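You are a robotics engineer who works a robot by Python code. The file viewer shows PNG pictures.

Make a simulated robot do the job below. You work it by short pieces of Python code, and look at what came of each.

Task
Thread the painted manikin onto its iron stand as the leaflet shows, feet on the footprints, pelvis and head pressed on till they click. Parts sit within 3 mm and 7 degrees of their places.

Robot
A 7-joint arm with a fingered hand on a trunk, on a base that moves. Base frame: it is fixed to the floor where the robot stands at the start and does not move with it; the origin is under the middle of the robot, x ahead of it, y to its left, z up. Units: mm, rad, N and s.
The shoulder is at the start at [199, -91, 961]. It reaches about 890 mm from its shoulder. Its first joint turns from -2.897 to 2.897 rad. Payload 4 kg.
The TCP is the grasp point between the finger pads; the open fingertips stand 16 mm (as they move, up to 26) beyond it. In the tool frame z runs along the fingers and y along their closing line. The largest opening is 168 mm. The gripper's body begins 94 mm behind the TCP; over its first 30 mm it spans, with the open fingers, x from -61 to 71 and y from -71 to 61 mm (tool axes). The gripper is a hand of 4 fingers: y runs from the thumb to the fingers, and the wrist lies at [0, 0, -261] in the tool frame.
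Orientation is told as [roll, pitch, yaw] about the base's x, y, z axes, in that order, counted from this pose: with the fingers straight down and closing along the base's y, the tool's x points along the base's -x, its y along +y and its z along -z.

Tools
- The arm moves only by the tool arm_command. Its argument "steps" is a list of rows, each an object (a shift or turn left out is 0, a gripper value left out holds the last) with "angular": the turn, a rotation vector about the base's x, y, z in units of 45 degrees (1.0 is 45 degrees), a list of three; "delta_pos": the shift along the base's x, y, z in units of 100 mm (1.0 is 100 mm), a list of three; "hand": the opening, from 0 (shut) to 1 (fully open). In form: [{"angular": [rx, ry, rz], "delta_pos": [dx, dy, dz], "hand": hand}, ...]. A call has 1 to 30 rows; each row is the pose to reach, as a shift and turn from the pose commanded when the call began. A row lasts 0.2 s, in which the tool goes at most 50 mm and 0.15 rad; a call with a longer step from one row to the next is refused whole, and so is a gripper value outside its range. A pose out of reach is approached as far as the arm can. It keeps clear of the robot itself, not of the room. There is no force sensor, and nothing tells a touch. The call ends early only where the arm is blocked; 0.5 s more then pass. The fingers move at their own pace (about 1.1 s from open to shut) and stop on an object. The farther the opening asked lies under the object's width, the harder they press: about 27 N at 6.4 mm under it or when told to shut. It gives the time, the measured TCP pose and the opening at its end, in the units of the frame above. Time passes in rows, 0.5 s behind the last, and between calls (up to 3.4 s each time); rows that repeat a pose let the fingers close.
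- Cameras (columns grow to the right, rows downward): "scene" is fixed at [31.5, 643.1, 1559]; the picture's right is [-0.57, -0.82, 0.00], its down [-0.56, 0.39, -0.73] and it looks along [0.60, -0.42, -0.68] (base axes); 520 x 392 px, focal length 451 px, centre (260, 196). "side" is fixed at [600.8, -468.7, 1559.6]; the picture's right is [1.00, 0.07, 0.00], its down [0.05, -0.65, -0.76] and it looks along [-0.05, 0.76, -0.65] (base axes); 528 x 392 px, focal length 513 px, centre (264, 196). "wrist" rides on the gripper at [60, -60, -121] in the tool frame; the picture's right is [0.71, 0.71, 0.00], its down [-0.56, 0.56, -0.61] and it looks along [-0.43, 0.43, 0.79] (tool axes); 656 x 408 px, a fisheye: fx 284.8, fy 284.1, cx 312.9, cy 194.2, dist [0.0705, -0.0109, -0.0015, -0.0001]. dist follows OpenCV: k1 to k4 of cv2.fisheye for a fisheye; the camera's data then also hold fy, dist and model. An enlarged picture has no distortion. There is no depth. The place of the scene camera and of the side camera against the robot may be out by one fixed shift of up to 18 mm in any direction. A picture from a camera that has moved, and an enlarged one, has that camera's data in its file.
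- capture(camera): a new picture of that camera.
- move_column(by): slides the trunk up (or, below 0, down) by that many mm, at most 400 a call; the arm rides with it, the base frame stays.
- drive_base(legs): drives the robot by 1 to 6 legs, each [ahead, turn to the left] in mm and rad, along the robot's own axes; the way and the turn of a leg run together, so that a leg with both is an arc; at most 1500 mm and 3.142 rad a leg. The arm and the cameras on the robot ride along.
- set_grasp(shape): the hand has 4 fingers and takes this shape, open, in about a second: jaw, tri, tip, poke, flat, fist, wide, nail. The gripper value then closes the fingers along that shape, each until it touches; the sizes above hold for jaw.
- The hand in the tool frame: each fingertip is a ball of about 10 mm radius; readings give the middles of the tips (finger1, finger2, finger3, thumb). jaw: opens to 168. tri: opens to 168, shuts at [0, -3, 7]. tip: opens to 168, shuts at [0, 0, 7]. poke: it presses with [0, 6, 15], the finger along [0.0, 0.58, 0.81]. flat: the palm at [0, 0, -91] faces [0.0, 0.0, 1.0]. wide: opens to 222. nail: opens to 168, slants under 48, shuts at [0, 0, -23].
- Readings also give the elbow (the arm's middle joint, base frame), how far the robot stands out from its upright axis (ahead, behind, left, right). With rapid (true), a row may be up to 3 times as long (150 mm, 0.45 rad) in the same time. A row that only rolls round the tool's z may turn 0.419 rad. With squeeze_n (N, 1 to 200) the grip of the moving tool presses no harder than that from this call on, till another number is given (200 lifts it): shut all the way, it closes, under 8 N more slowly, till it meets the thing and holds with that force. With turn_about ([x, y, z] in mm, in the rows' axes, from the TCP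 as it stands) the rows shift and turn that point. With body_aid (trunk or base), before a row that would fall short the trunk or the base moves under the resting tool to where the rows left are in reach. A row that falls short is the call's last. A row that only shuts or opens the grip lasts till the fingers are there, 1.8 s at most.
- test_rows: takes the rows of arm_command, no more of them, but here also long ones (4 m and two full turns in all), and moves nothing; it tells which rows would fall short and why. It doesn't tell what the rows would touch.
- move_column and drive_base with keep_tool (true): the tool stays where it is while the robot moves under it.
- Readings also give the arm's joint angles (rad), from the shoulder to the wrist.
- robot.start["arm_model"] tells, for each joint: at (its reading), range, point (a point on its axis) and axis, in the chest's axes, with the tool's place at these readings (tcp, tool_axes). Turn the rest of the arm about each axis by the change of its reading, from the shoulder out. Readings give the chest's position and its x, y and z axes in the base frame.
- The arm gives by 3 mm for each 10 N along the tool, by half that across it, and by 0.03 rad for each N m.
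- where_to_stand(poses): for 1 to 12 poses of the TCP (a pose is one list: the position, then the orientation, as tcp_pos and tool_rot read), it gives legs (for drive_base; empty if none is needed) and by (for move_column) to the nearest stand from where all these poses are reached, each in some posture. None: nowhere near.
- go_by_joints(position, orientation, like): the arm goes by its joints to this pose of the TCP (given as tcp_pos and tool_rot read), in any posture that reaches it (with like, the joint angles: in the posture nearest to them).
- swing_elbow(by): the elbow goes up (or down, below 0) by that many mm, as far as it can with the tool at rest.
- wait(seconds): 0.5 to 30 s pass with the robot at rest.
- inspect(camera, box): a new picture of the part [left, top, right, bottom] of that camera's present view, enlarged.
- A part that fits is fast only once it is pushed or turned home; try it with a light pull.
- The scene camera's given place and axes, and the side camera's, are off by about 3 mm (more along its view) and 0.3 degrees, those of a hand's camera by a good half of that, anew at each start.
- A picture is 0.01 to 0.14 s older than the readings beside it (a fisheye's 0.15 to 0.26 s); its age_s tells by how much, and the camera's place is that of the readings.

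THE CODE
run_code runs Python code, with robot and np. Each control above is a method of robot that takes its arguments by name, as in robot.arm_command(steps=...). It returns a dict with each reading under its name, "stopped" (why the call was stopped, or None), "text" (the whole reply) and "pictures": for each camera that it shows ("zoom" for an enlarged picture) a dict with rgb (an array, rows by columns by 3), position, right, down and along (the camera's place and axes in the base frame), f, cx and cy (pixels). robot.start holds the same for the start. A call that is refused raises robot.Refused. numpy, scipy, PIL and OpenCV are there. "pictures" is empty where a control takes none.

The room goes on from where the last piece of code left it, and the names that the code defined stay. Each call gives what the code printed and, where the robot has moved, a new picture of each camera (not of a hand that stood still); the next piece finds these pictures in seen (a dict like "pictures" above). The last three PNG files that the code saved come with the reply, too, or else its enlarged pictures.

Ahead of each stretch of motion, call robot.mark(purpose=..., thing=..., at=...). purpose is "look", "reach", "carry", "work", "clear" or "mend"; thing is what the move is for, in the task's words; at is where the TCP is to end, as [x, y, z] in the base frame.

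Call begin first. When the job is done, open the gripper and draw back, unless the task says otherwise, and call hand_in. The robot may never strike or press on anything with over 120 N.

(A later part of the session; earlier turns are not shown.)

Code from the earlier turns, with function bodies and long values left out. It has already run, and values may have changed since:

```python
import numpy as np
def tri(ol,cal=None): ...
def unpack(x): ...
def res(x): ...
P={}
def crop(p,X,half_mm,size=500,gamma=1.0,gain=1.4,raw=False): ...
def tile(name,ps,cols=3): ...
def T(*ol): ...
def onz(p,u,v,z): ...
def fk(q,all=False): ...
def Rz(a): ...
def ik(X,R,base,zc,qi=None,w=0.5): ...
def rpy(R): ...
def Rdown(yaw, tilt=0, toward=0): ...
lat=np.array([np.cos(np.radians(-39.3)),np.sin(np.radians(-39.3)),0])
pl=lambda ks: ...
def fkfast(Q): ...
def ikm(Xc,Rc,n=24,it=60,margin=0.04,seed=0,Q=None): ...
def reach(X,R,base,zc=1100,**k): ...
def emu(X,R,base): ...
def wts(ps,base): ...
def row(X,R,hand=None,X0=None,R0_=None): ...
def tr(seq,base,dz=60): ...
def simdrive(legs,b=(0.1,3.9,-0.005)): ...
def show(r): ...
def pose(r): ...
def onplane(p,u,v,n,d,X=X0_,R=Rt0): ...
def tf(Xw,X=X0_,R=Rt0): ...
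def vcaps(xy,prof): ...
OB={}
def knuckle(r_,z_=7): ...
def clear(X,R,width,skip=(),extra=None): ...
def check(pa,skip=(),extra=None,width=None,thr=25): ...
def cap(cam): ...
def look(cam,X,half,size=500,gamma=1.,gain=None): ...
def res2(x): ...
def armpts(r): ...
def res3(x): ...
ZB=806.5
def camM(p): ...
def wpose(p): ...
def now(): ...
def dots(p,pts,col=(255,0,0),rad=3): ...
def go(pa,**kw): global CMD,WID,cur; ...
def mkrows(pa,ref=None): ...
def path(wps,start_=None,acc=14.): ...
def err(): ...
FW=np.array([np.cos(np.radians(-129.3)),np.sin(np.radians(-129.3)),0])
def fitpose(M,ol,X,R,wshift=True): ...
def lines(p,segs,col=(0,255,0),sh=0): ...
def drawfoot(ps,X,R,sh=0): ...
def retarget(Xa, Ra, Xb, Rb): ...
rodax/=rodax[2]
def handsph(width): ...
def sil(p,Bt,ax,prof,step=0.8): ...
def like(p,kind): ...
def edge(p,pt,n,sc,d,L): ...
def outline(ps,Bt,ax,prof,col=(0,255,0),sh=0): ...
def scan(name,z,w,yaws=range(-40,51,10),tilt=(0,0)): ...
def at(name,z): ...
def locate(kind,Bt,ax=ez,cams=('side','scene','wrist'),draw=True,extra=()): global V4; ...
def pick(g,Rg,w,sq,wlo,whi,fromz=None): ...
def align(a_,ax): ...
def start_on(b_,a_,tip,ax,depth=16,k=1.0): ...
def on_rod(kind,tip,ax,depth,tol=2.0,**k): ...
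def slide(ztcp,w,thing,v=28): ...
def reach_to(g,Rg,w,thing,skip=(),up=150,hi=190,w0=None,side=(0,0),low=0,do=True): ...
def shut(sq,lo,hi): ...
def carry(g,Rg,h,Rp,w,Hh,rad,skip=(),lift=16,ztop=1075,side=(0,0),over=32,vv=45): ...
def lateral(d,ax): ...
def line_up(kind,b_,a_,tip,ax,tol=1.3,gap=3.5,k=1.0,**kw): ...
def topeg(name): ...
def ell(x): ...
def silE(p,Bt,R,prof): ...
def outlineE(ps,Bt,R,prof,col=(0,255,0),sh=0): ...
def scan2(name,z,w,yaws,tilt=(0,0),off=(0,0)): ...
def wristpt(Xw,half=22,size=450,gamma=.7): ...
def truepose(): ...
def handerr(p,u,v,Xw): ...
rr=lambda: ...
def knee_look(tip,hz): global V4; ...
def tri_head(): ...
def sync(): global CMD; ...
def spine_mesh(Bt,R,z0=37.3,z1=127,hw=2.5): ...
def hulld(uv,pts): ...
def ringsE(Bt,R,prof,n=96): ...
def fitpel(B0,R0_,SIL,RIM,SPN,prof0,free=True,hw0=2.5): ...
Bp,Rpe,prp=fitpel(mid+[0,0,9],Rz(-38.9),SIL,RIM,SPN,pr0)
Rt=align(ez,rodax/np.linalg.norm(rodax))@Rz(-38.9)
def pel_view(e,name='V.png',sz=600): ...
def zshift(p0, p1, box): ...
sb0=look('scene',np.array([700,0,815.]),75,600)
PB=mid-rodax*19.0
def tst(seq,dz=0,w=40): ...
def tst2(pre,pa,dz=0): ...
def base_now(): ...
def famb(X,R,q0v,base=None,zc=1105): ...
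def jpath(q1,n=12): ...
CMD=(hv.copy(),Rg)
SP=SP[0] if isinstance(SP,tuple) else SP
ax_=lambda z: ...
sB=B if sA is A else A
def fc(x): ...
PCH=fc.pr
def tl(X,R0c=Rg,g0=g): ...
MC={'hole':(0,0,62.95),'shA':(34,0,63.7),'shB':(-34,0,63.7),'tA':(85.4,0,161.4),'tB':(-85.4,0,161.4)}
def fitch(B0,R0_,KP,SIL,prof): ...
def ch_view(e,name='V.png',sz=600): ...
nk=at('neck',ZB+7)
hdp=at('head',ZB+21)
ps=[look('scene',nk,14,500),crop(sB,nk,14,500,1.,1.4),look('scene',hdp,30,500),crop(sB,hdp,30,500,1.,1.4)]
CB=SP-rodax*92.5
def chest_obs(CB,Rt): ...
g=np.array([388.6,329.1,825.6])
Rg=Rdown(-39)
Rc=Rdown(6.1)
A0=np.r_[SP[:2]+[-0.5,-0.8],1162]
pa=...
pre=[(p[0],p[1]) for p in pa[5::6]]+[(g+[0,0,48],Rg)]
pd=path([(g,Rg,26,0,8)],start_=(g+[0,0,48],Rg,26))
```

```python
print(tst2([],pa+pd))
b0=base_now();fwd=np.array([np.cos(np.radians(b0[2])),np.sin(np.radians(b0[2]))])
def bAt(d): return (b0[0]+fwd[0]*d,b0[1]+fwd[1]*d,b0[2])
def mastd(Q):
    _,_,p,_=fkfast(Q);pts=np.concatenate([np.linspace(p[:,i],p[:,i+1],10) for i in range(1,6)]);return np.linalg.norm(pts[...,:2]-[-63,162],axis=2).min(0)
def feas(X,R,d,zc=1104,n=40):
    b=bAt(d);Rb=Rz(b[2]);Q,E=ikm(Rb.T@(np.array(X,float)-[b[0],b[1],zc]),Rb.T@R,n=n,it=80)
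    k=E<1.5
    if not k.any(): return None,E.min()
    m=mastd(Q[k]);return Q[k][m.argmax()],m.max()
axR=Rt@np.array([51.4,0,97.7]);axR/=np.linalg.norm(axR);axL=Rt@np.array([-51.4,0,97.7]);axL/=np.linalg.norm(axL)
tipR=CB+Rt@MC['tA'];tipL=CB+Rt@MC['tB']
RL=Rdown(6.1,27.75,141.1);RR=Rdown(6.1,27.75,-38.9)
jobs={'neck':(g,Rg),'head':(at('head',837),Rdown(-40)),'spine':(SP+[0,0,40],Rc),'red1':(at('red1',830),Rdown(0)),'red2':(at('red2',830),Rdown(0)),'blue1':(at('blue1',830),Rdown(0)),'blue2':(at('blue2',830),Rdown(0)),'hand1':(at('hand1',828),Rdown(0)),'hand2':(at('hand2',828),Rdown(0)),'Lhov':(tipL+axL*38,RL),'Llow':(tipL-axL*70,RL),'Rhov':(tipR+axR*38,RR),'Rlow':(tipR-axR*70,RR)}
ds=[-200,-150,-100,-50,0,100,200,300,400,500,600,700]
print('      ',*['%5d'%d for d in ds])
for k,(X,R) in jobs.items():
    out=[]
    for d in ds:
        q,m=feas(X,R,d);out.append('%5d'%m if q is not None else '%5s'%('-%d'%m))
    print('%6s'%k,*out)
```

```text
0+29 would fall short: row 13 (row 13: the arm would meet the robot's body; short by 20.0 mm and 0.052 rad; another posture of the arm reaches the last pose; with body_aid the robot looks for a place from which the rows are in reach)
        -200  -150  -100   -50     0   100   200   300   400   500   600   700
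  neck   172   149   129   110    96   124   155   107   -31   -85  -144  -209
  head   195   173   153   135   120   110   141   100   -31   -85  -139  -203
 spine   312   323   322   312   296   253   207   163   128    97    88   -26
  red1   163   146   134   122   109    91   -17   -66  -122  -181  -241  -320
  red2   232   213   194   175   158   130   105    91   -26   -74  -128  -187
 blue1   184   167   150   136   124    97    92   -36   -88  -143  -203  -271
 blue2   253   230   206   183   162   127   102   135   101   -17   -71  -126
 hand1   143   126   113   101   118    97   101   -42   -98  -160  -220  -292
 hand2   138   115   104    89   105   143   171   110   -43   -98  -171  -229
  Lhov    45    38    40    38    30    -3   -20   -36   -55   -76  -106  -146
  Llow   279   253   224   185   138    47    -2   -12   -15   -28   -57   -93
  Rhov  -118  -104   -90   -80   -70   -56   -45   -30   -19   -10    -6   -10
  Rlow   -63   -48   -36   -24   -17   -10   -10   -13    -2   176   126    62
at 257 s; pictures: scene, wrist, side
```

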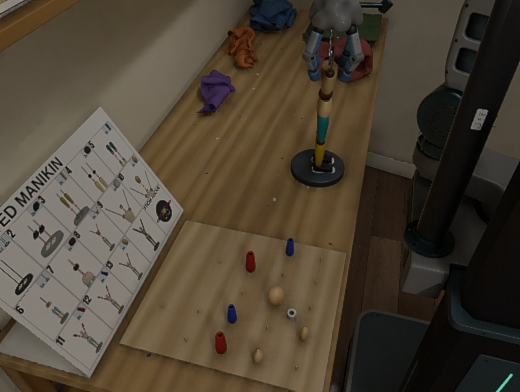

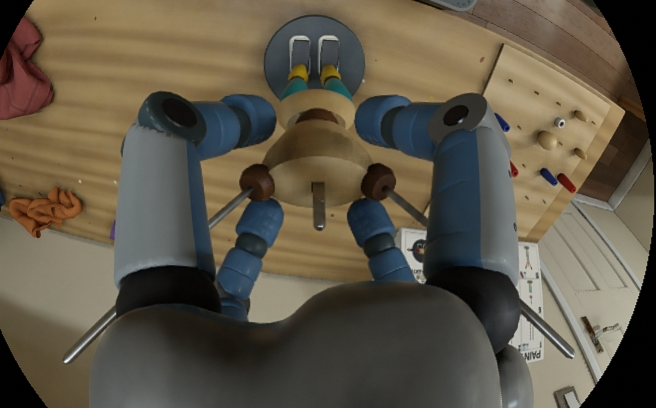

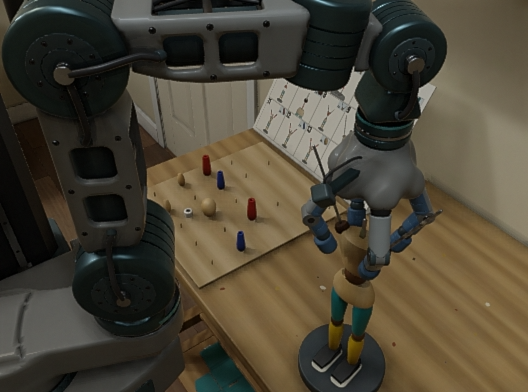

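```python
def P6(X,R): return [float(v) for v in np.r_[X,rpy(R)]]
for nm,ps_ in (('L',[(tipL+axL*27,RL),(tipL-axL*40,RL)]),('R',[(tipR+axR*27,RR),(tipR-axR*40,RR)])):
    try: print(nm,robot.where_to_stand(poses=[P6(*p) for p in ps_])['text'])
    except Exception as ex_: print(nm,ex_)
def ikw(X,R,b,zc=1104,n=200,seed=0,margin=0.03):
    rng=np.random.default_rng(seed);Q=rng.uniform([-2.8,-2.3,-.6,.3,-1.45,.6,-3],[2.8,2.3,1.2,2,1.45,2,3],(n,7))
    Rb=Rz(b[2]);return ikm(Rb.T@(np.array(X,float)-[b[0],b[1],zc]),Rb.T@R,Q=Q,it=120,margin=margin)
for d in (-400,-300,-250,-200,-150,-100,-50,0):
    Q,E=ikw(tipL+axL*27,RL,bAt(d));k=E<1.
    if k.any(): m=mastd(Q[k]);print('L',d,k.sum(),Q[k][m.argmax()].round(2),m.max().round())
    else: print('L',d,E.min().round(1))
for d in (450,500,550,600,650,700,750,800):
    Q,E=ikw(tipR+axR*27,RR,bAt(d));k=E<1.
    if k.any(): m=mastd(Q[k]);print('R',d,k.sum(),Q[k][m.argmax()].round(2),m.max().round())
    else: print('R',d,E.min().round(1),Q[E.argmin()].round(2))
```

```text
L legs: [[-150.0, 0.0]]
by: 0.0
R legs: [[525.0, 0.0], [0.0, 0.262]]
by: 0.0
L -400 42 [-0.16 -0.73  0.81  0.09 -0.82  1.98 -0.96] 318.0
L -300 102 [-0.05 -1.05  0.58  0.5  -1.15  1.98 -0.42] 327.0
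L -250 102 [-0.18 -1.    0.41  0.77 -1.33  1.98 -0.13] 315.0
L -200 71 [-1.5   0.31  0.02  1.32  1.44  1.17 -2.86] 134.0
L -150 66 [-1.86  0.69  0.06  1.27  1.44  1.18 -2.89] 75.0
L -100 10 [-2.55  1.85  0.5   0.6  -1.41  1.8  -0.51] 44.0
L -50 8 [-2.75  1.91  0.5   0.6  -1.35  1.85 -0.44] 44.0
L 0 6 [-2.81  1.85  0.43  0.72 -1.41  1.9  -0.27] 34.0
R 450 10.7 [-1.11 -1.1   0.31  0.92  1.3   1.98 -1.59]
R 500 6.9 [-1.22 -1.06  0.36  0.84  1.3   1.98 -1.51]
R 550 4.1 [-1.36 -0.98  0.42  0.75  1.28  1.98 -1.43]
R 600 2.7 [-1.52 -0.86  0.48  0.66  1.23  1.98 -1.33]
R 650 3.2 [-1.71 -0.71  0.54  0.55  1.17  1.98 -1.23]
R 700 6.6 [-1.9  -0.54  0.63  0.42  1.08  1.98 -1.11]
R 750 14.1 [-2.09 -0.36  0.73  0.24  0.97  1.98 -0.98]
R 800 27.7 [-2.27 -0.18  0.84  0.06  0.9   1.98 -0.88]
at 257 s; pictures: scene, wrist, side
```

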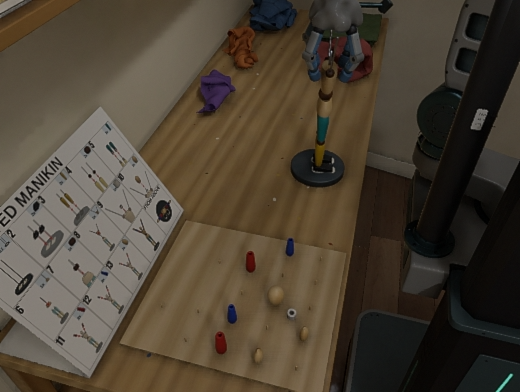

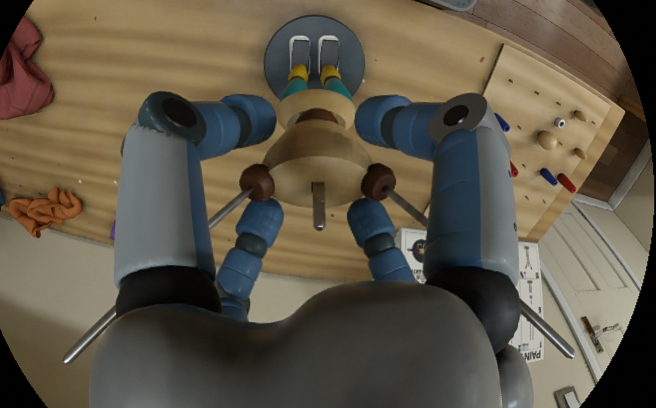

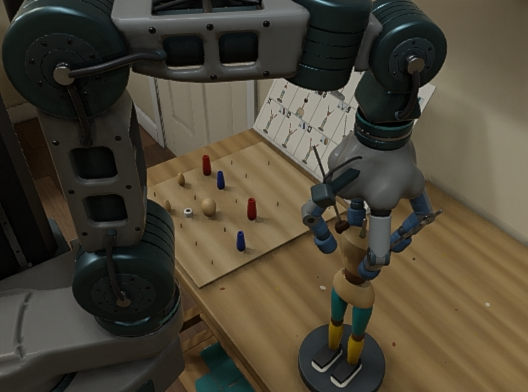

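```python
def best(X,R,b,n=60,margin=0.04):
    Q,E=ikw(X,R,b,n=n,margin=margin);k=(E<1.)
    if k.any():
        m=mastd(Q[k]);j=m.argmax();return m[j],Q[k][j]
    return -E.min(),Q[E.argmin()]
ds=[200,300,400,450,500,550,600,650,700]
print('R tilt',ds)
for tl_ in (10,15,20,23,25,27.75):
    print(tl_,[int(best(tipR+axR*27,Rdown(6.1,tl_,-38.9),bAt(d))[0]) for d in ds])
ds=[-350,-300,-250,-200,-150,-100,-50,0]
print('L tilt',ds)
for tl_ in (15,20,23,25,27.75):
    print(tl_,[int(best(tipL+axL*27,Rdown(6.1,tl_,141.1),bAt(d))[0]) for d in ds])
print('picks/spine',ds)
for k in ('neck','head','spine','red1','red2','blue1','blue2','hand1','hand2'):
    print(k,[int(best(*jobs[k],bAt(d),n=30)[0]) for d in ds])
```

```text
R tilt [200, 300, 400, 450, 500, 550, 600, 650, 700]
10 [246, 213, 171, 151, 132, 111, 84, 25, -9]
15 [-6, 210, 173, 154, 135, 116, 93, 55, -6]
20 [-17, -7, 168, 154, 137, 119, 98, 64, -5]
23 [-25, -14, -5, -1, 132, 117, 97, 57, -5]
25 [-30, -19, -10, -6, -2, 107, 86, -1, -6]
27.75 [-40, -27, -16, -12, -8, -5, -4, -4, -7]
L tilt [-350, -300, -250, -200, -150, -100, -50, 0]
15 [310, 323, 327, 321, 308, 290, 268, 242]
20 [320, 328, 327, 318, 303, 280, 249, 206]
23 [323, 328, 325, 313, 291, 258, 213, 163]
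25 [325, 328, 321, 304, 272, 232, 38, 137]
27.75 [325, 324, 309, 132, 72, 43, 41, 33]
picks/spine [-350, -300, -250, -200, -150, -100, -50, 0]
neck [250, 224, 198, 172, 145, 122, 108, 96]
head [265, 242, 218, 195, 173, 153, 132, 116]
spine [-36, -14, 278, 302, 326, 306, 308, 296]
red1 [219, 198, 180, 162, 146, 133, 121, 109]
red2 [289, 266, 249, 231, 212, 193, 176, 158]
blue1 [242, 224, 203, 184, 166, 150, 137, 124]
blue2 [308, 291, 273, 253, 230, 206, 184, 162]
hand1 [207, 184, 162, 143, 126, 109, 101, 118]
hand2 [224, 194, 168, 138, 116, 96, 87, 105]
at 257 s; pictures: none, as the robot has not moved
```

```python
pa=path([(A0,Rc,58,16,32),(A0-lat*160+[0,0,-5],Rc,50,0,40)])
ok=check(pa)
if ok:
    robot.mark(purpose='clear',thing='chest',at=[float(v) for v in pa[-1][0]]);go(pa)
    robot.mark(purpose='reach',thing='neck ring',at=[float(v) for v in g])
    cur=robot.drive_base(legs=[[-225,0]]);print(cur['text'])
    CMD=sync()
    ps=[look(c,SP,14,400) for c in ('side','scene')]+[look(c,CB+[0,0,10],65,400) for c in ('side','scene')]
    for p in ps: dots(p,[SP],(255,0,255))
    outlineE(ps[2:],CB,Rt,PCH);outlineE(ps[2:],PB,Rt,prp)
    W=tile('W.png',ps,4)
```

```text
10 rows; clearances {'chest': (np.float64(2.5), 0), 'arms': (np.float64(5.6), 1), 'spine': (np.float64(22.7), 4)}
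every row is in reach
t 259.2 tcp [ 573.3   99.6 1156.3] err [-1.7  -1.16 -0.7 ] [ 0.11  0.07 -0.26] w 51.1 [[33.9, 1.0, 7.3], [0.2, 34.0, 6.3], [-34.7, -0.1, 7.4], [0.0, -35.2, 6.0]] q [-1.527, 0.061, -0.398, 1.901, 0.021, 1.637, -1.119] zc 1105.0
time_s: 261.1
tcp_pos: [432.5, 275.7, 1155.7]
tool_rot: [0.002, 0.0, 0.104]
width: 51.1
shape: jaw
fingertips: [[33.9, 1.0, 7.3], [0.2, 34.0, 6.3], [-34.7, -0.1, 7.4], [0.0, -35.2, 6.0]]
joint angles: [-1.527, 0.058, -0.396, 1.899, 0.03, 1.637, -1.127]
elbow: [192.9, 125.2, 1362.6]
trunk travel left (down, up): [-589.0, 1.0]
robot x, y, heading: [79.7, 105.6, -0.893]
stands out: [255.0, 255.0, 455.0, 267.0]
chest position: [80.0, 108.7, 1105.4]
chest axes: [[0.628, -0.7782, 0.0005], [0.7782, 0.628, -0.0002], [-0.0002, 0.0005, 1.0]]
sync: book [ 575.    100.76 1157.  ] true [ 433.18  275.57 1155.96] read [ 432.5  275.7 1155.7]
at 261 s; pictures: scene, wrist, side, W.png
```

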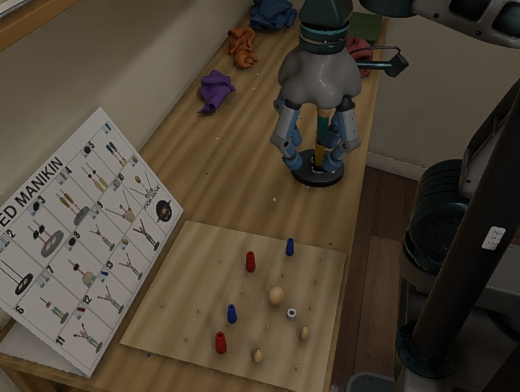

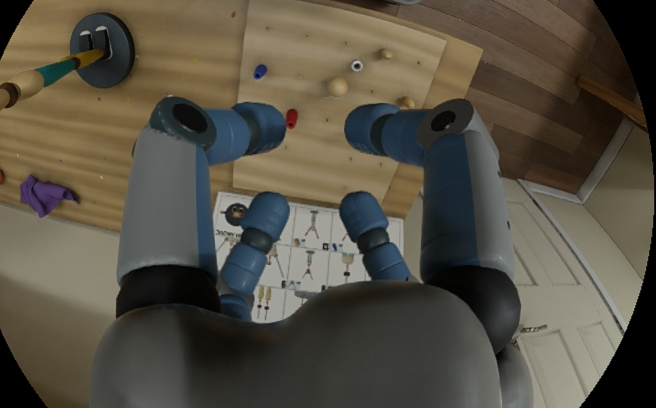

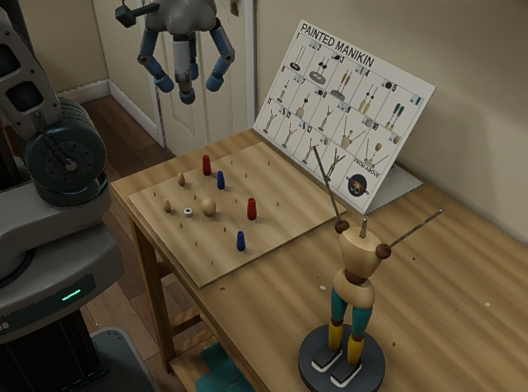

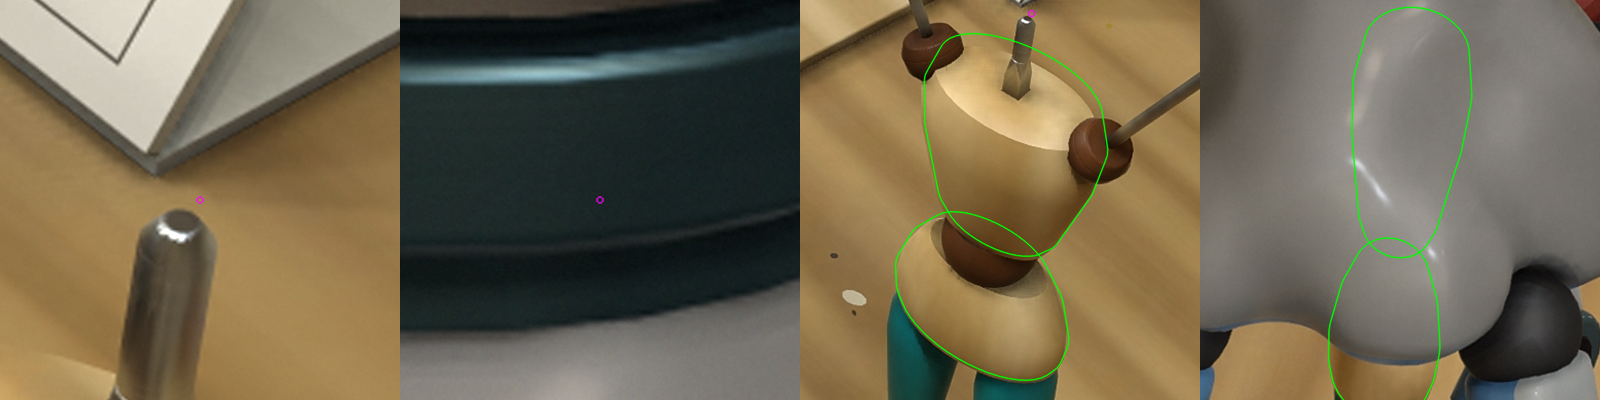

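```python
pa=path([(np.r_[g[:2]+[3,-3],990],Rg,26,60,45),(g+[0,0,32],Rg,26,0,30)])
pd=path([(g,Rg,26,0,8)],start_=(g+[0,0,32],Rg,26))
ok=check(pa);print(tst2([],pa+pd))
if ok:
    go(pa,squeeze_n=10)
    nk=at('neck',ZB+8)
    ps=[look(k,nk+[0,0,15],50,550) for k in ('side','scene','wrist')]
    for p in ps: dots(p,[at('neck',ZB+13.6)],(255,0,255))
    V=tile('V.png',ps,3)
    ps=[look(c,SP,14,400) for c in ('side','scene')]+[look(c,CB+[0,0,10],65,400) for c in ('side','scene')]
    for p in ps: dots(p,[SP],(255,0,255))
    outlineE(ps[2:],CB,Rt,PCH);outlineE(ps[2:],PB,Rt,prp)
    W=tile('W.png',ps,4)
    st0=np.array([700,0,815.]);print(zshift(sb0,look('scene',st0,75,600),(100,300,500,520)))
```

```text
13 rows; clearances {'head': (np.float64(7.7), 12), 'hand2': (np.float64(13.3), 12), 'neck': (np.float64(22.8), 12), 'peg6': (np.float64(23.9), 12)}
every row is in reach
0+18 every row is in reach
t 265.9 tcp [387.6 327.7 860. ] err [-1.  -1.4  2.4] [ 0.19 -0.22 -0.02] w 26.3 [[23.7, 0.0, 5.6], [0.1, 23.2, 6.6], [-23.3, -0.4, 6.4], [-0.2, -23.3, 6.5]] q [-0.908, -1.183, 0.279, 2.33, 0.003, 0.531, 0.309] zc 1105.5
(-20, 50, 0.11)
at 266 s; pictures: scene, wrist, side, V.png, W.png
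```

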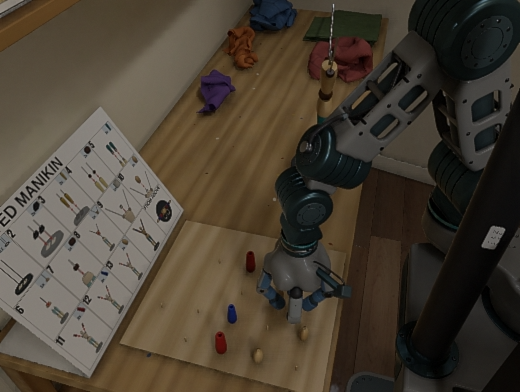

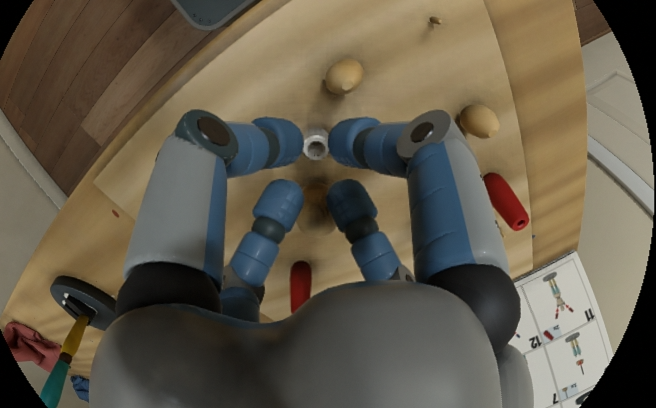

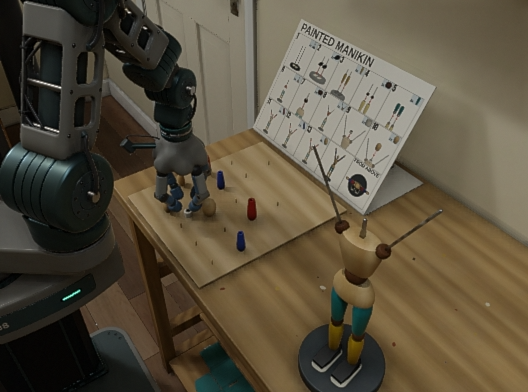

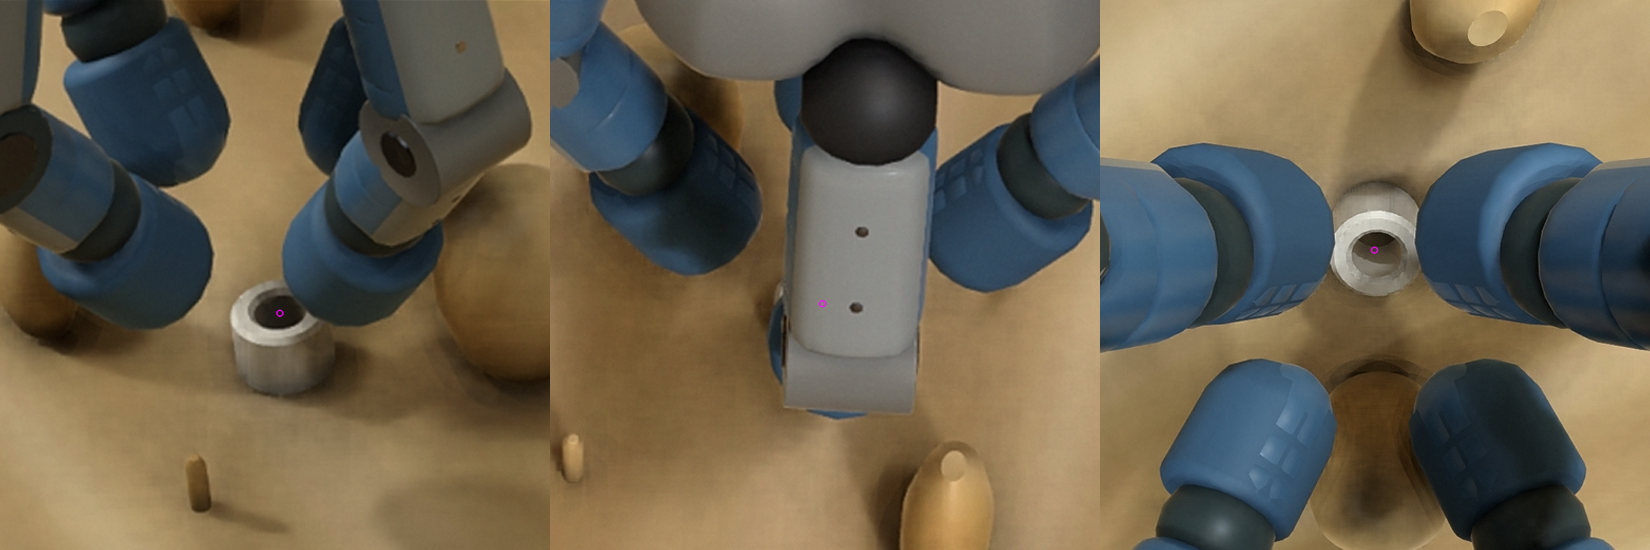

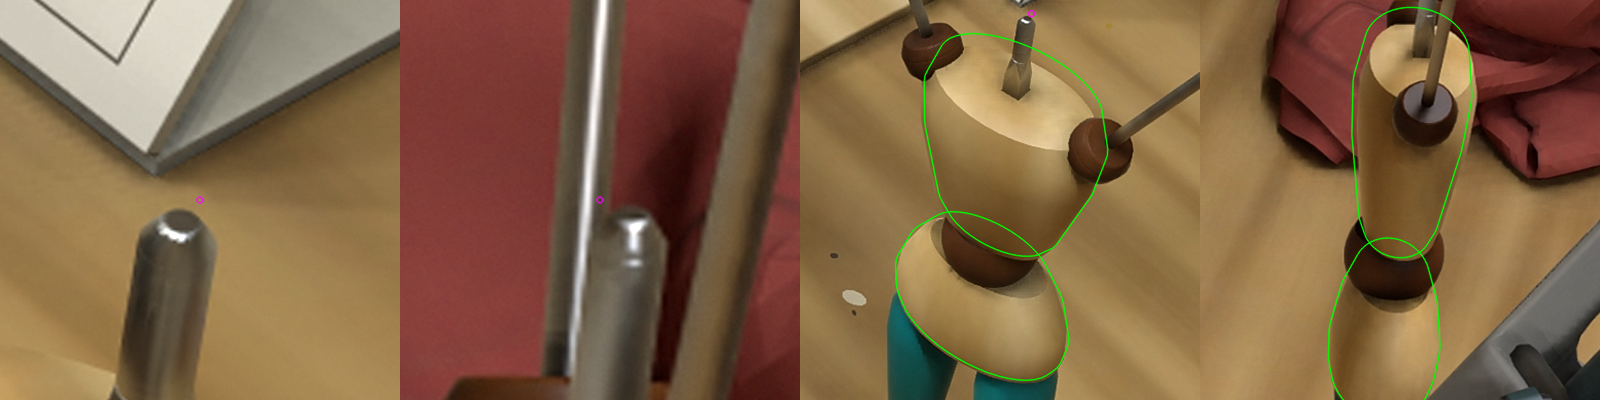

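```python
SP2=T((W[0],179,220),(W[1],631,214));print(SP2,SP2-SP)
p0=crop(sB,np.array([700,0,812.]),75,600,1.,1.4);p1=look('side',np.array([700,0,812.]),75,600)
print('disc',zshift(p0,p1,(30,200,110,420)),zshift(p0,p1,(480,200,575,420)))
ps=[look(c,PB+[0,0,15],45,600) for c in ('side','scene')]
outlineE(ps,PB,Rt,prp);outlineE(ps,PB,Rt,prp[-1:],col=(255,0,0))
X=tile('X.png',ps+[p0,p1],2)
```

```text
[ 697.75   -1.26 1127.5 ] [-1.57 -1.48 -0.74]
disc (-20, -50, 1.0) (-20, -50, 1.0)
at 266 s; pictures: X.png
```

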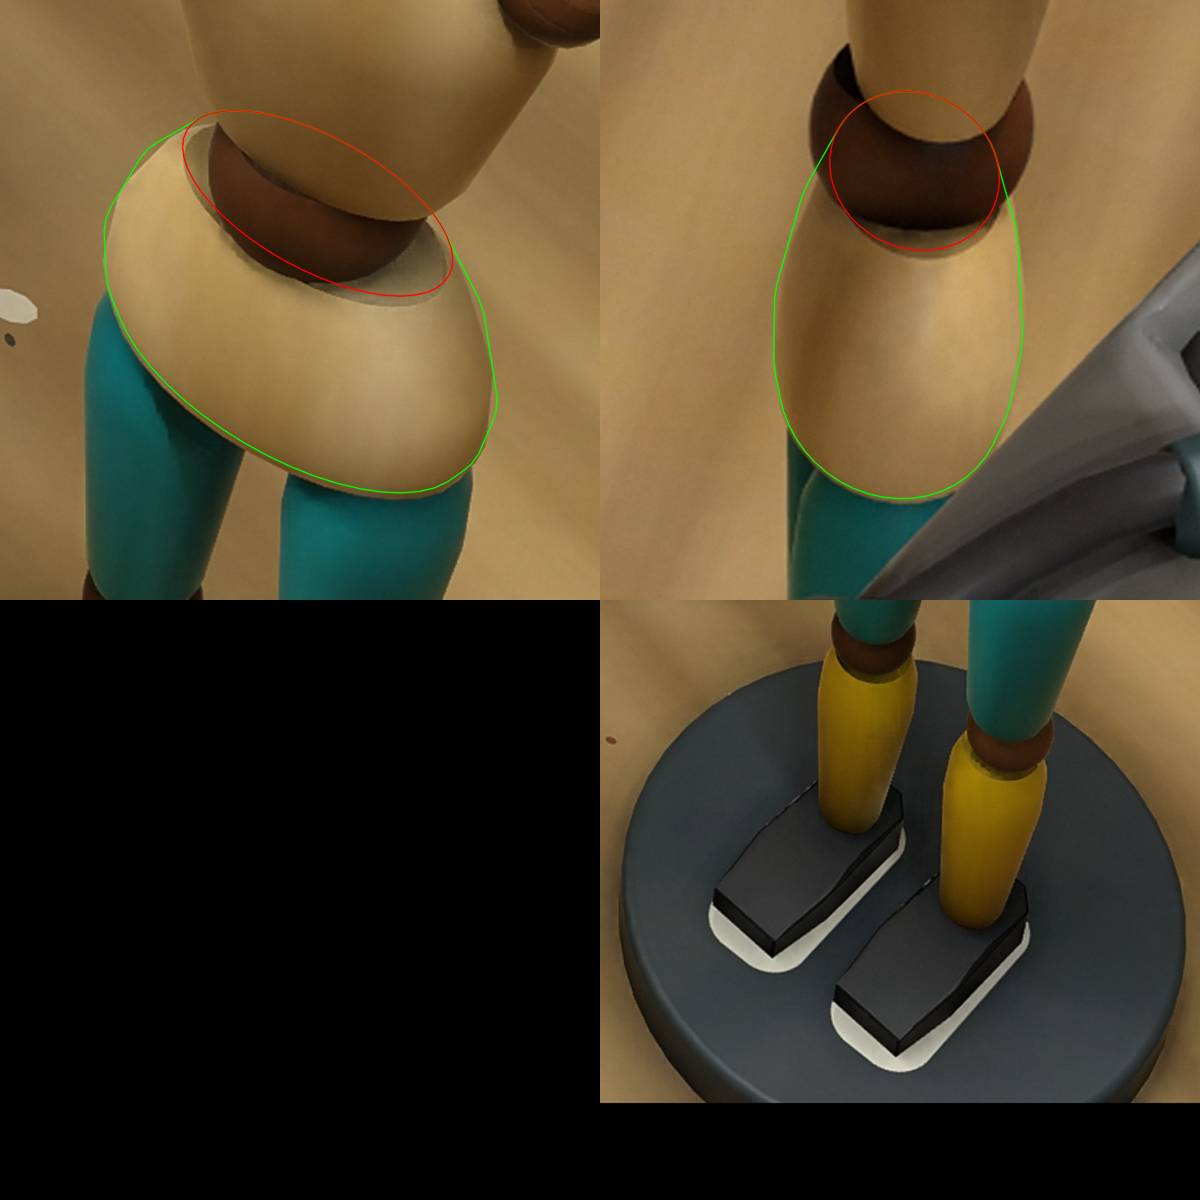

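```python
SP=SP2.copy()
g=np.array([389.0,329.9,825.0])
pd=path([(g+[0,0,6],Rg,26,0,8),(g,Rg,26,0,3)],acc=7)
go(pd,squeeze_n=10)
ps=[look(k,at('neck',ZB+10),36,550) for k in ('side','scene','wrist')]
for p in ps: dots(p,[at('neck',ZB+13.6)],(255,0,255))
V=tile('V.png',ps,3)
```

```text
t 267.4 tcp [389.6 329.7 825.8] err [ 0.6 -0.2  0.8] [ 0.19 -0.22 -0.02] w 26.4 [[23.7, 0.0, 5.6], [0.1, 23.2, 6.6], [-23.3, -0.4, 6.4], [-0.2, -23.3, 6.5]] q [-0.913, -1.173, 0.4, 2.321, 0.002, 0.419, 0.304] zc 1105.7
at 267 s; pictures: scene, wrist, side, V.png
```

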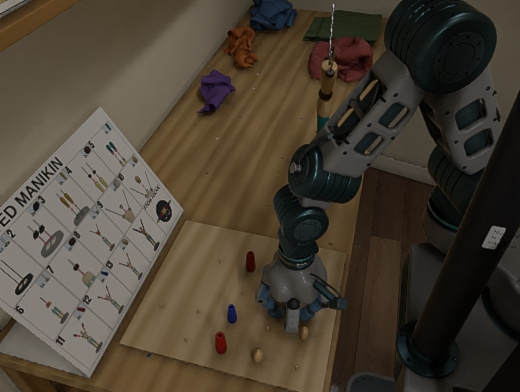

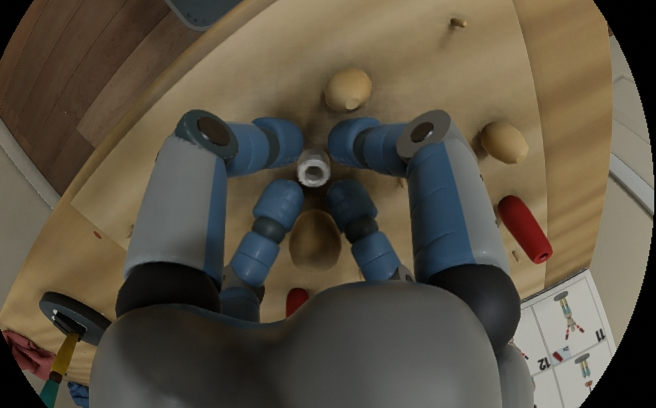

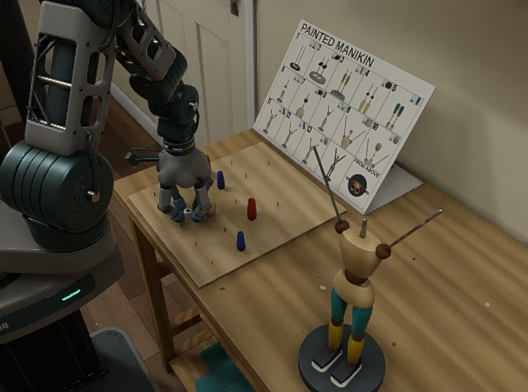

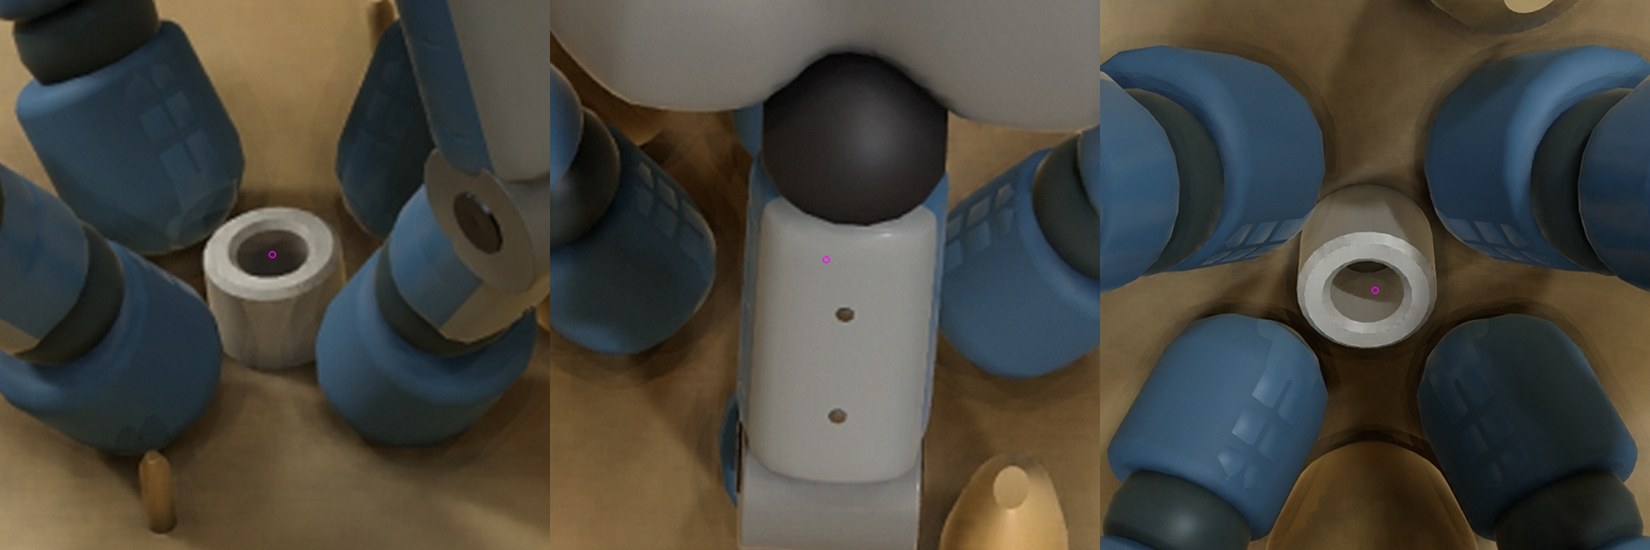

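```python
g=g+[0.1,-0.9,0];rd=P['red2'];print(rd)
hp=rd+[0,0,14.0];Rh=Rdown(-30)
ph=path([(g+[0,0,10],Rg,0,0,12),(g+[0,0,68],Rg,0,16,30),(rd+[0,0,31],Rh,0,9,36),(hp,Rh,0,0,7)],start_=(g,Rg,0),acc=13)
exn=np.array([[0,0,12,9]])
okp=check(ph,skip=('neck',),width=17,extra=exn);print(np.array([p[0] for p in ph]).round(1))
if okp:
    go([(g,Rg,26),(g,Rg,0)],squeeze_n=1);r0=rr();print(r0)
    if 15.5<r0<20.5:
        robot.mark(purpose='carry',thing='neck ring',at=[float(v) for v in SP-[0,0,14]])
        go(ph);print(rr())
c=CMD[0]-[0,0,8]
V=tile('V.png',[look(k,c,32,550) for k in ('side','scene','wrist')],3)
```

```text
[524.39 329.83 859.55]
12 rows; clearances {'red2': (np.float64(-7.9), 11), 'head': (np.float64(2.6), 0), 'board': (np.float64(4.3), 0), 'hand2': (np.float64(7.6), 0), 'peg6': (np.float64(8.4), 0), 'p_knee2': (np.float64(15.0), 0), 'peg2': (np.float64(23.7), 0)}
every row is in reach
[[389.1 329.  831.8]
 [389.1 329.  839.3]
 [389.1 329.  855.7]
 [389.1 329.  878.4]
 [399.6 329.1 892.2]
 [421.5 329.2 892.4]
 [453.1 329.4 891.8]
 [485.8 329.6 891.2]
 [509.7 329.7 890.8]
 [523.1 329.8 887. ]
 [524.4 329.8 878.9]
 [524.4 329.8 873.6]]
t 268.3 tcp [389.4 329.1 825.9] err [0.3 0.1 0.9] [ 0.19 -0.31 -0.13] w 11.2 [[17.3, 0.0, 7.2], [0.3, 17.2, 7.5], [-16.4, -0.5, 7.8], [-0.1, -15.4, 6.9]] q [-0.913, -1.175, 0.394, 2.323, 0.003, 0.417, 0.305] zc 1105.7
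16.577640233225374
t 271.1 tcp [524.4 327.9 874.2] err [ 0.01 -1.93  0.65] [ 0.18 -0.04 -0.19] w 14.4 [[18.6, -0.1, 8.0], [0.4, 16.8, 7.4], [-16.4, 0.9, 6.9], [-0.1, -17.2, 7.0]] q [-0.827, -0.922, 0.464, 1.944, -0.003, 0.733, -0.185] zc 1105.6
17.25749932437421
at 271 s; pictures: scene, wrist, side, V.png
```

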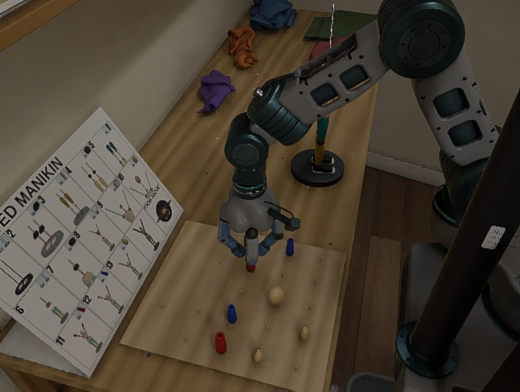

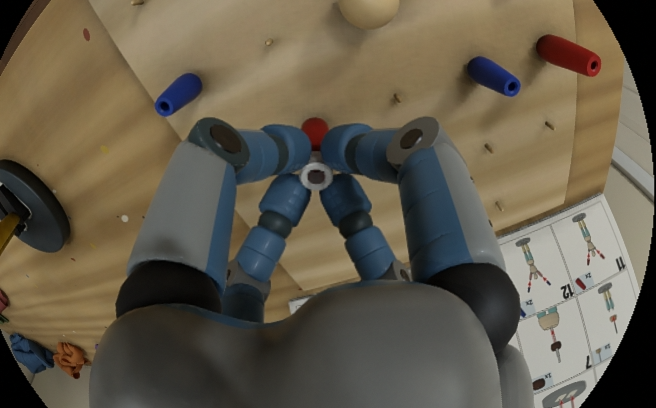

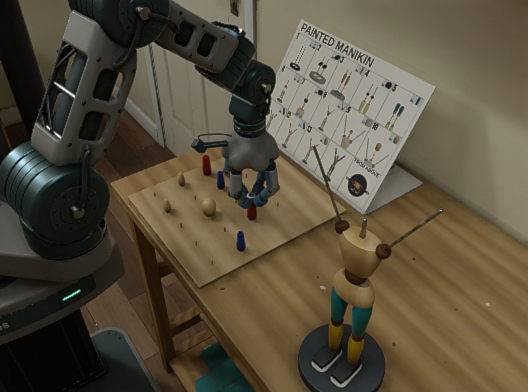

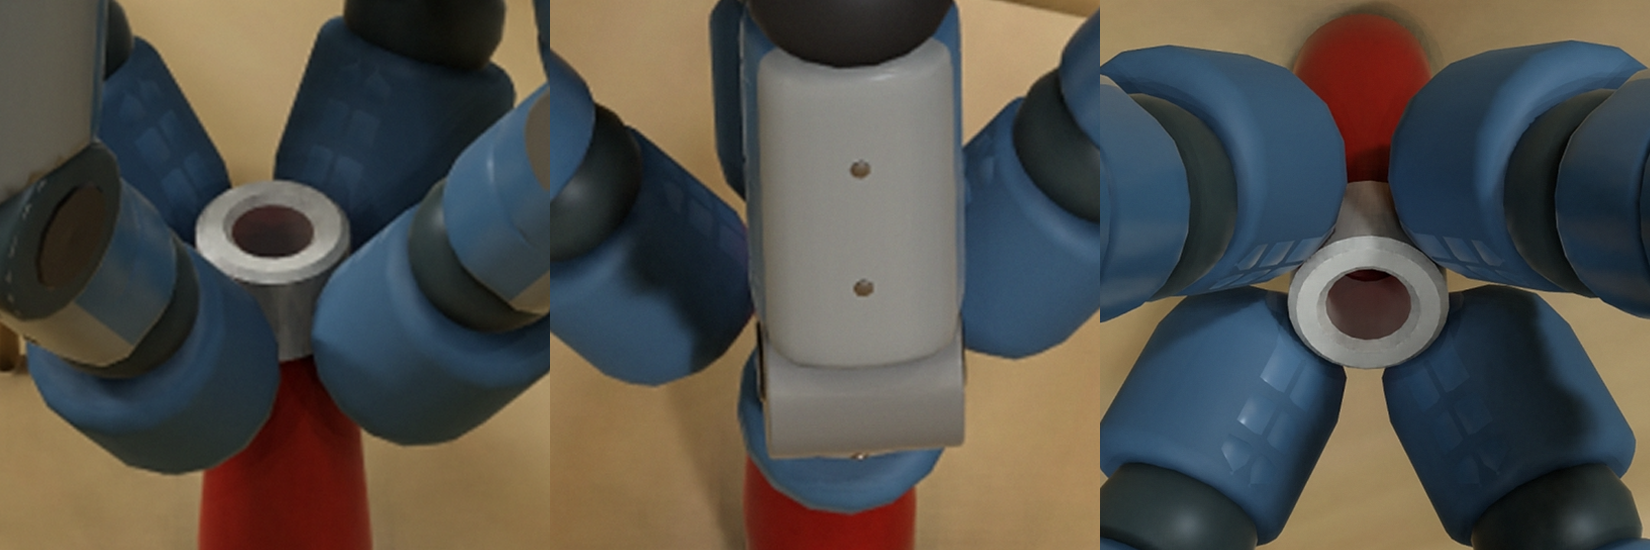

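```python
CB=np.array([698.7,-0.4,1035.3]);chest_obs(CB,Rt);OB['spine']=[(PB,SP-[0,0,3],4.2)];OB.pop('neck',None)
FW3=np.r_[FW[:2],0];hn=SP+[0,0,14.5+7]
pc_=path([(CMD[0]+[0,0,12],Rh,0,0,10),([520,250,1060],Rh,0,110,40),(SP+FW3*100-lat*95+[0,0,36],Rc,0,70,38),(SP+FW3*70+[0,0,36],Rc,0,38,30),(SP+[0,0,36],Rc,0,13,24),(hn,Rc,0,0,10)],acc=10)
ok=check(pc_,width=15,extra=exn,thr=45);print(np.array([p[0] for p in pc_]).round())
print(tst2([(p[0],p[1]) for p in pc_[2::3]]+[(hn,Rc)],path([(SP-[0,0,10],Rc,0,0,6)],start_=(hn,Rc,0))))
```

```text
23 rows; clearances {'red2': (np.float64(-1.8), 0), 'spine': (np.float64(-0.7), 22), 'arms': (np.float64(17.6), 13), 'chest': (np.float64(24.5), 22)}
every row is in reach
[[ 524.  330.  880.]
 [ 524.  329.  887.]
 [ 524.  325.  897.]
 [ 524.  316.  916.]
 [ 523.  303.  944.]
 [ 522.  287.  978.]
 [ 522.  267. 1012.]
 [ 524.  242. 1041.]
 [ 527.  212. 1066.]
 [ 531.  179. 1086.]
 [ 536.  144. 1101.]
 [ 541.  110. 1114.]
 [ 547.   76. 1127.]
 [ 552.   42. 1140.]
 [ 561.    9. 1152.]
 [ 579.  -18. 1160.]
 [ 607.  -37. 1164.]
 [ 633.  -46. 1164.]
 [ 659.  -42. 1164.]
 [ 678.  -25. 1164.]
 [ 691.  -10. 1163.]
 [ 697.   -2. 1155.]
 [ 698.   -1. 1149.]]
8+6 every row is in reach
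at 271 s; pictures: scene, wrist, side
```

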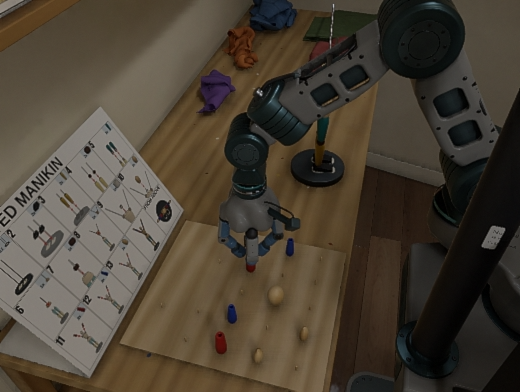

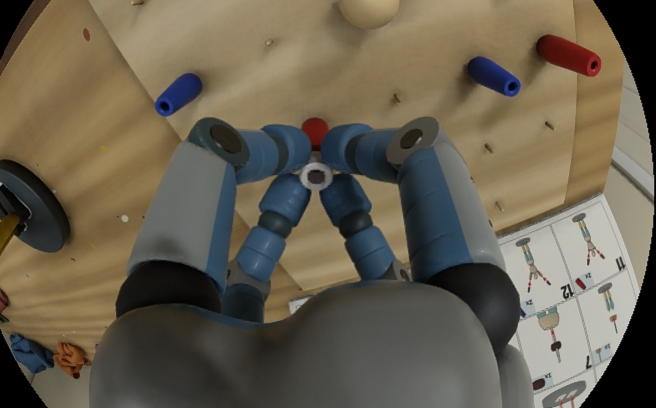

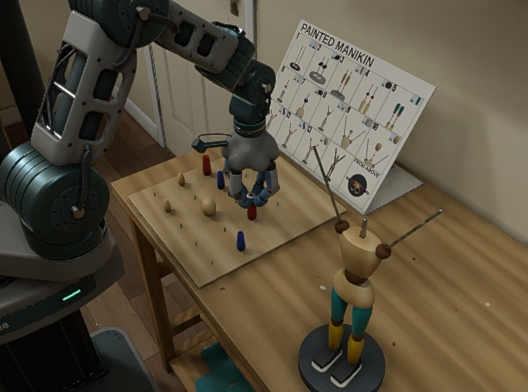

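```python
go(pc_);print(rr())
c=SP+[0,0,10]
ps=[look(k,c,26,600,gamma=.8) for k in ('side','scene','wrist')]
for p in ps: dots(p,[SP,SP+[0,0,7],SP+[0,0,20.6]],(255,0,255))
V=tile('V.png',ps,3)
```

```text
t 276.1 tcp [ 697.5   -2.2 1149.4] err [-0.25 -0.94  0.4 ] [-0.13  0.1  -0.14] w 14.4 [[18.6, -0.1, 8.0], [0.4, 16.8, 7.4], [-16.4, 0.9, 6.9], [-0.1, -17.2, 7.0]] q [-0.442, -0.471, 0.503, 0.867, 0.0, 1.773, -1.653] zc 1105.6
17.25749932437421
at 276 s; pictures: scene, wrist, side, V.png
```

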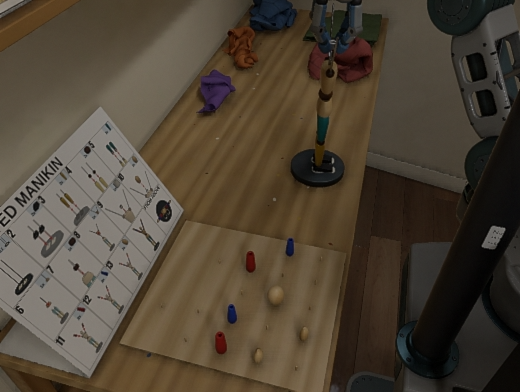

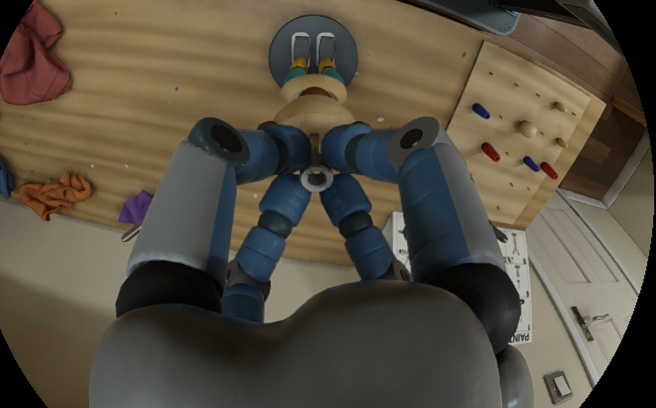

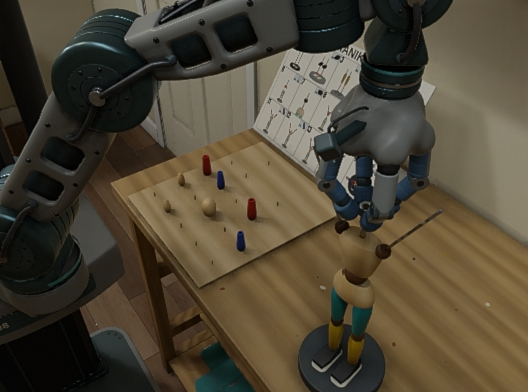

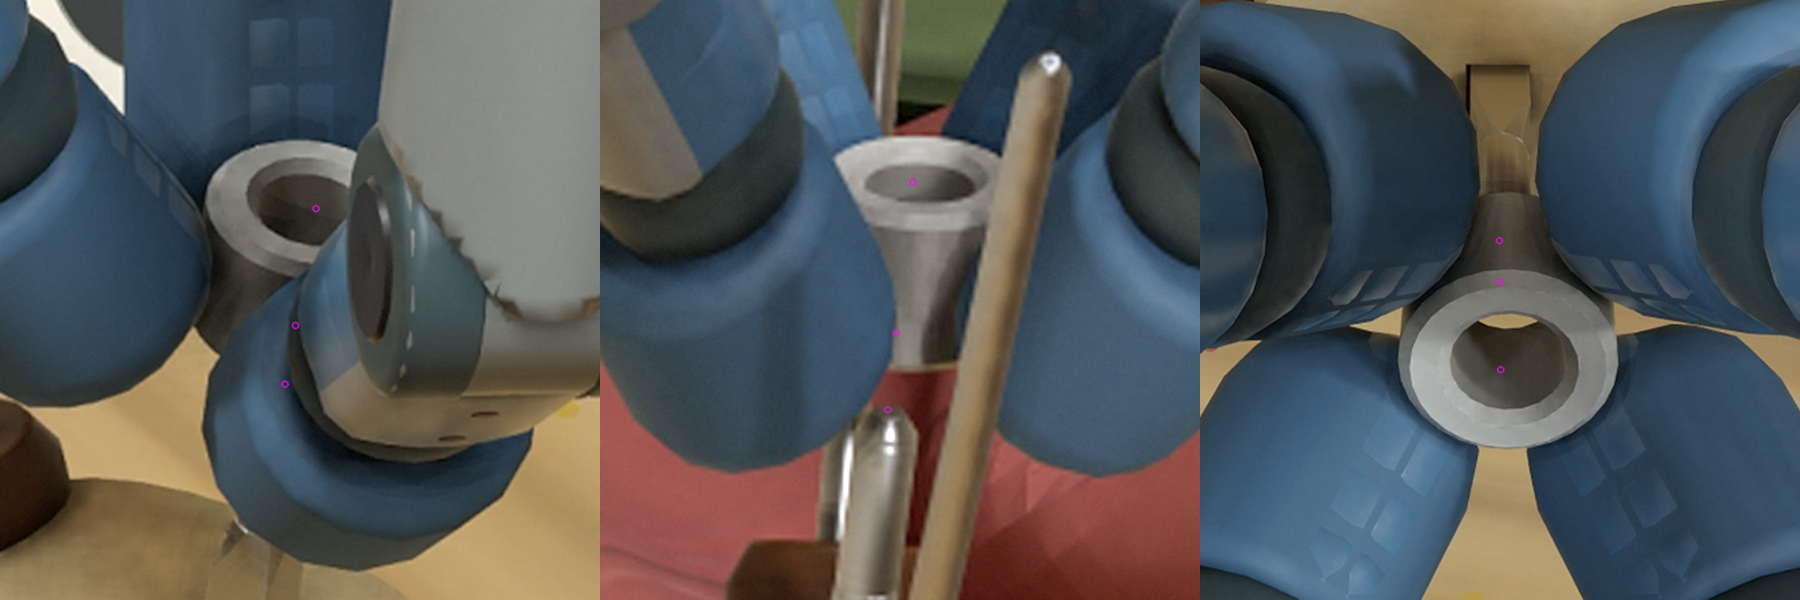

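```python
X1=CMD[0]+[1.0,0,0]
pa=path([(X1-[0,0,3],None,0,1,4),(np.r_[X1[:2]+[0.3,0.3],1119.5],None,0,0,6)],acc=6)
go(pa)
c=SP-[0,0,15]
ps=[look(k,c,30,500,gamma=.8) for k in ('side','scene','wrist')]
V=tile('V.png',ps,3)
```

```text
t 277.5 tcp [ 698.8   -2.3 1119.4] err [-0.25 -1.34 -0.1 ] [-0.11 -0.01 -0.14] w 14.4 [[18.6, -0.1, 8.0], [0.4, 16.8, 7.4], [-16.4, 0.9, 6.9], [-0.1, -17.2, 7.0]] q [-0.396, -0.534, 0.482, 1.004, 0.0, 1.656, -1.637] zc 1105.6
at 278 s; pictures: scene, wrist, side, V.png
```

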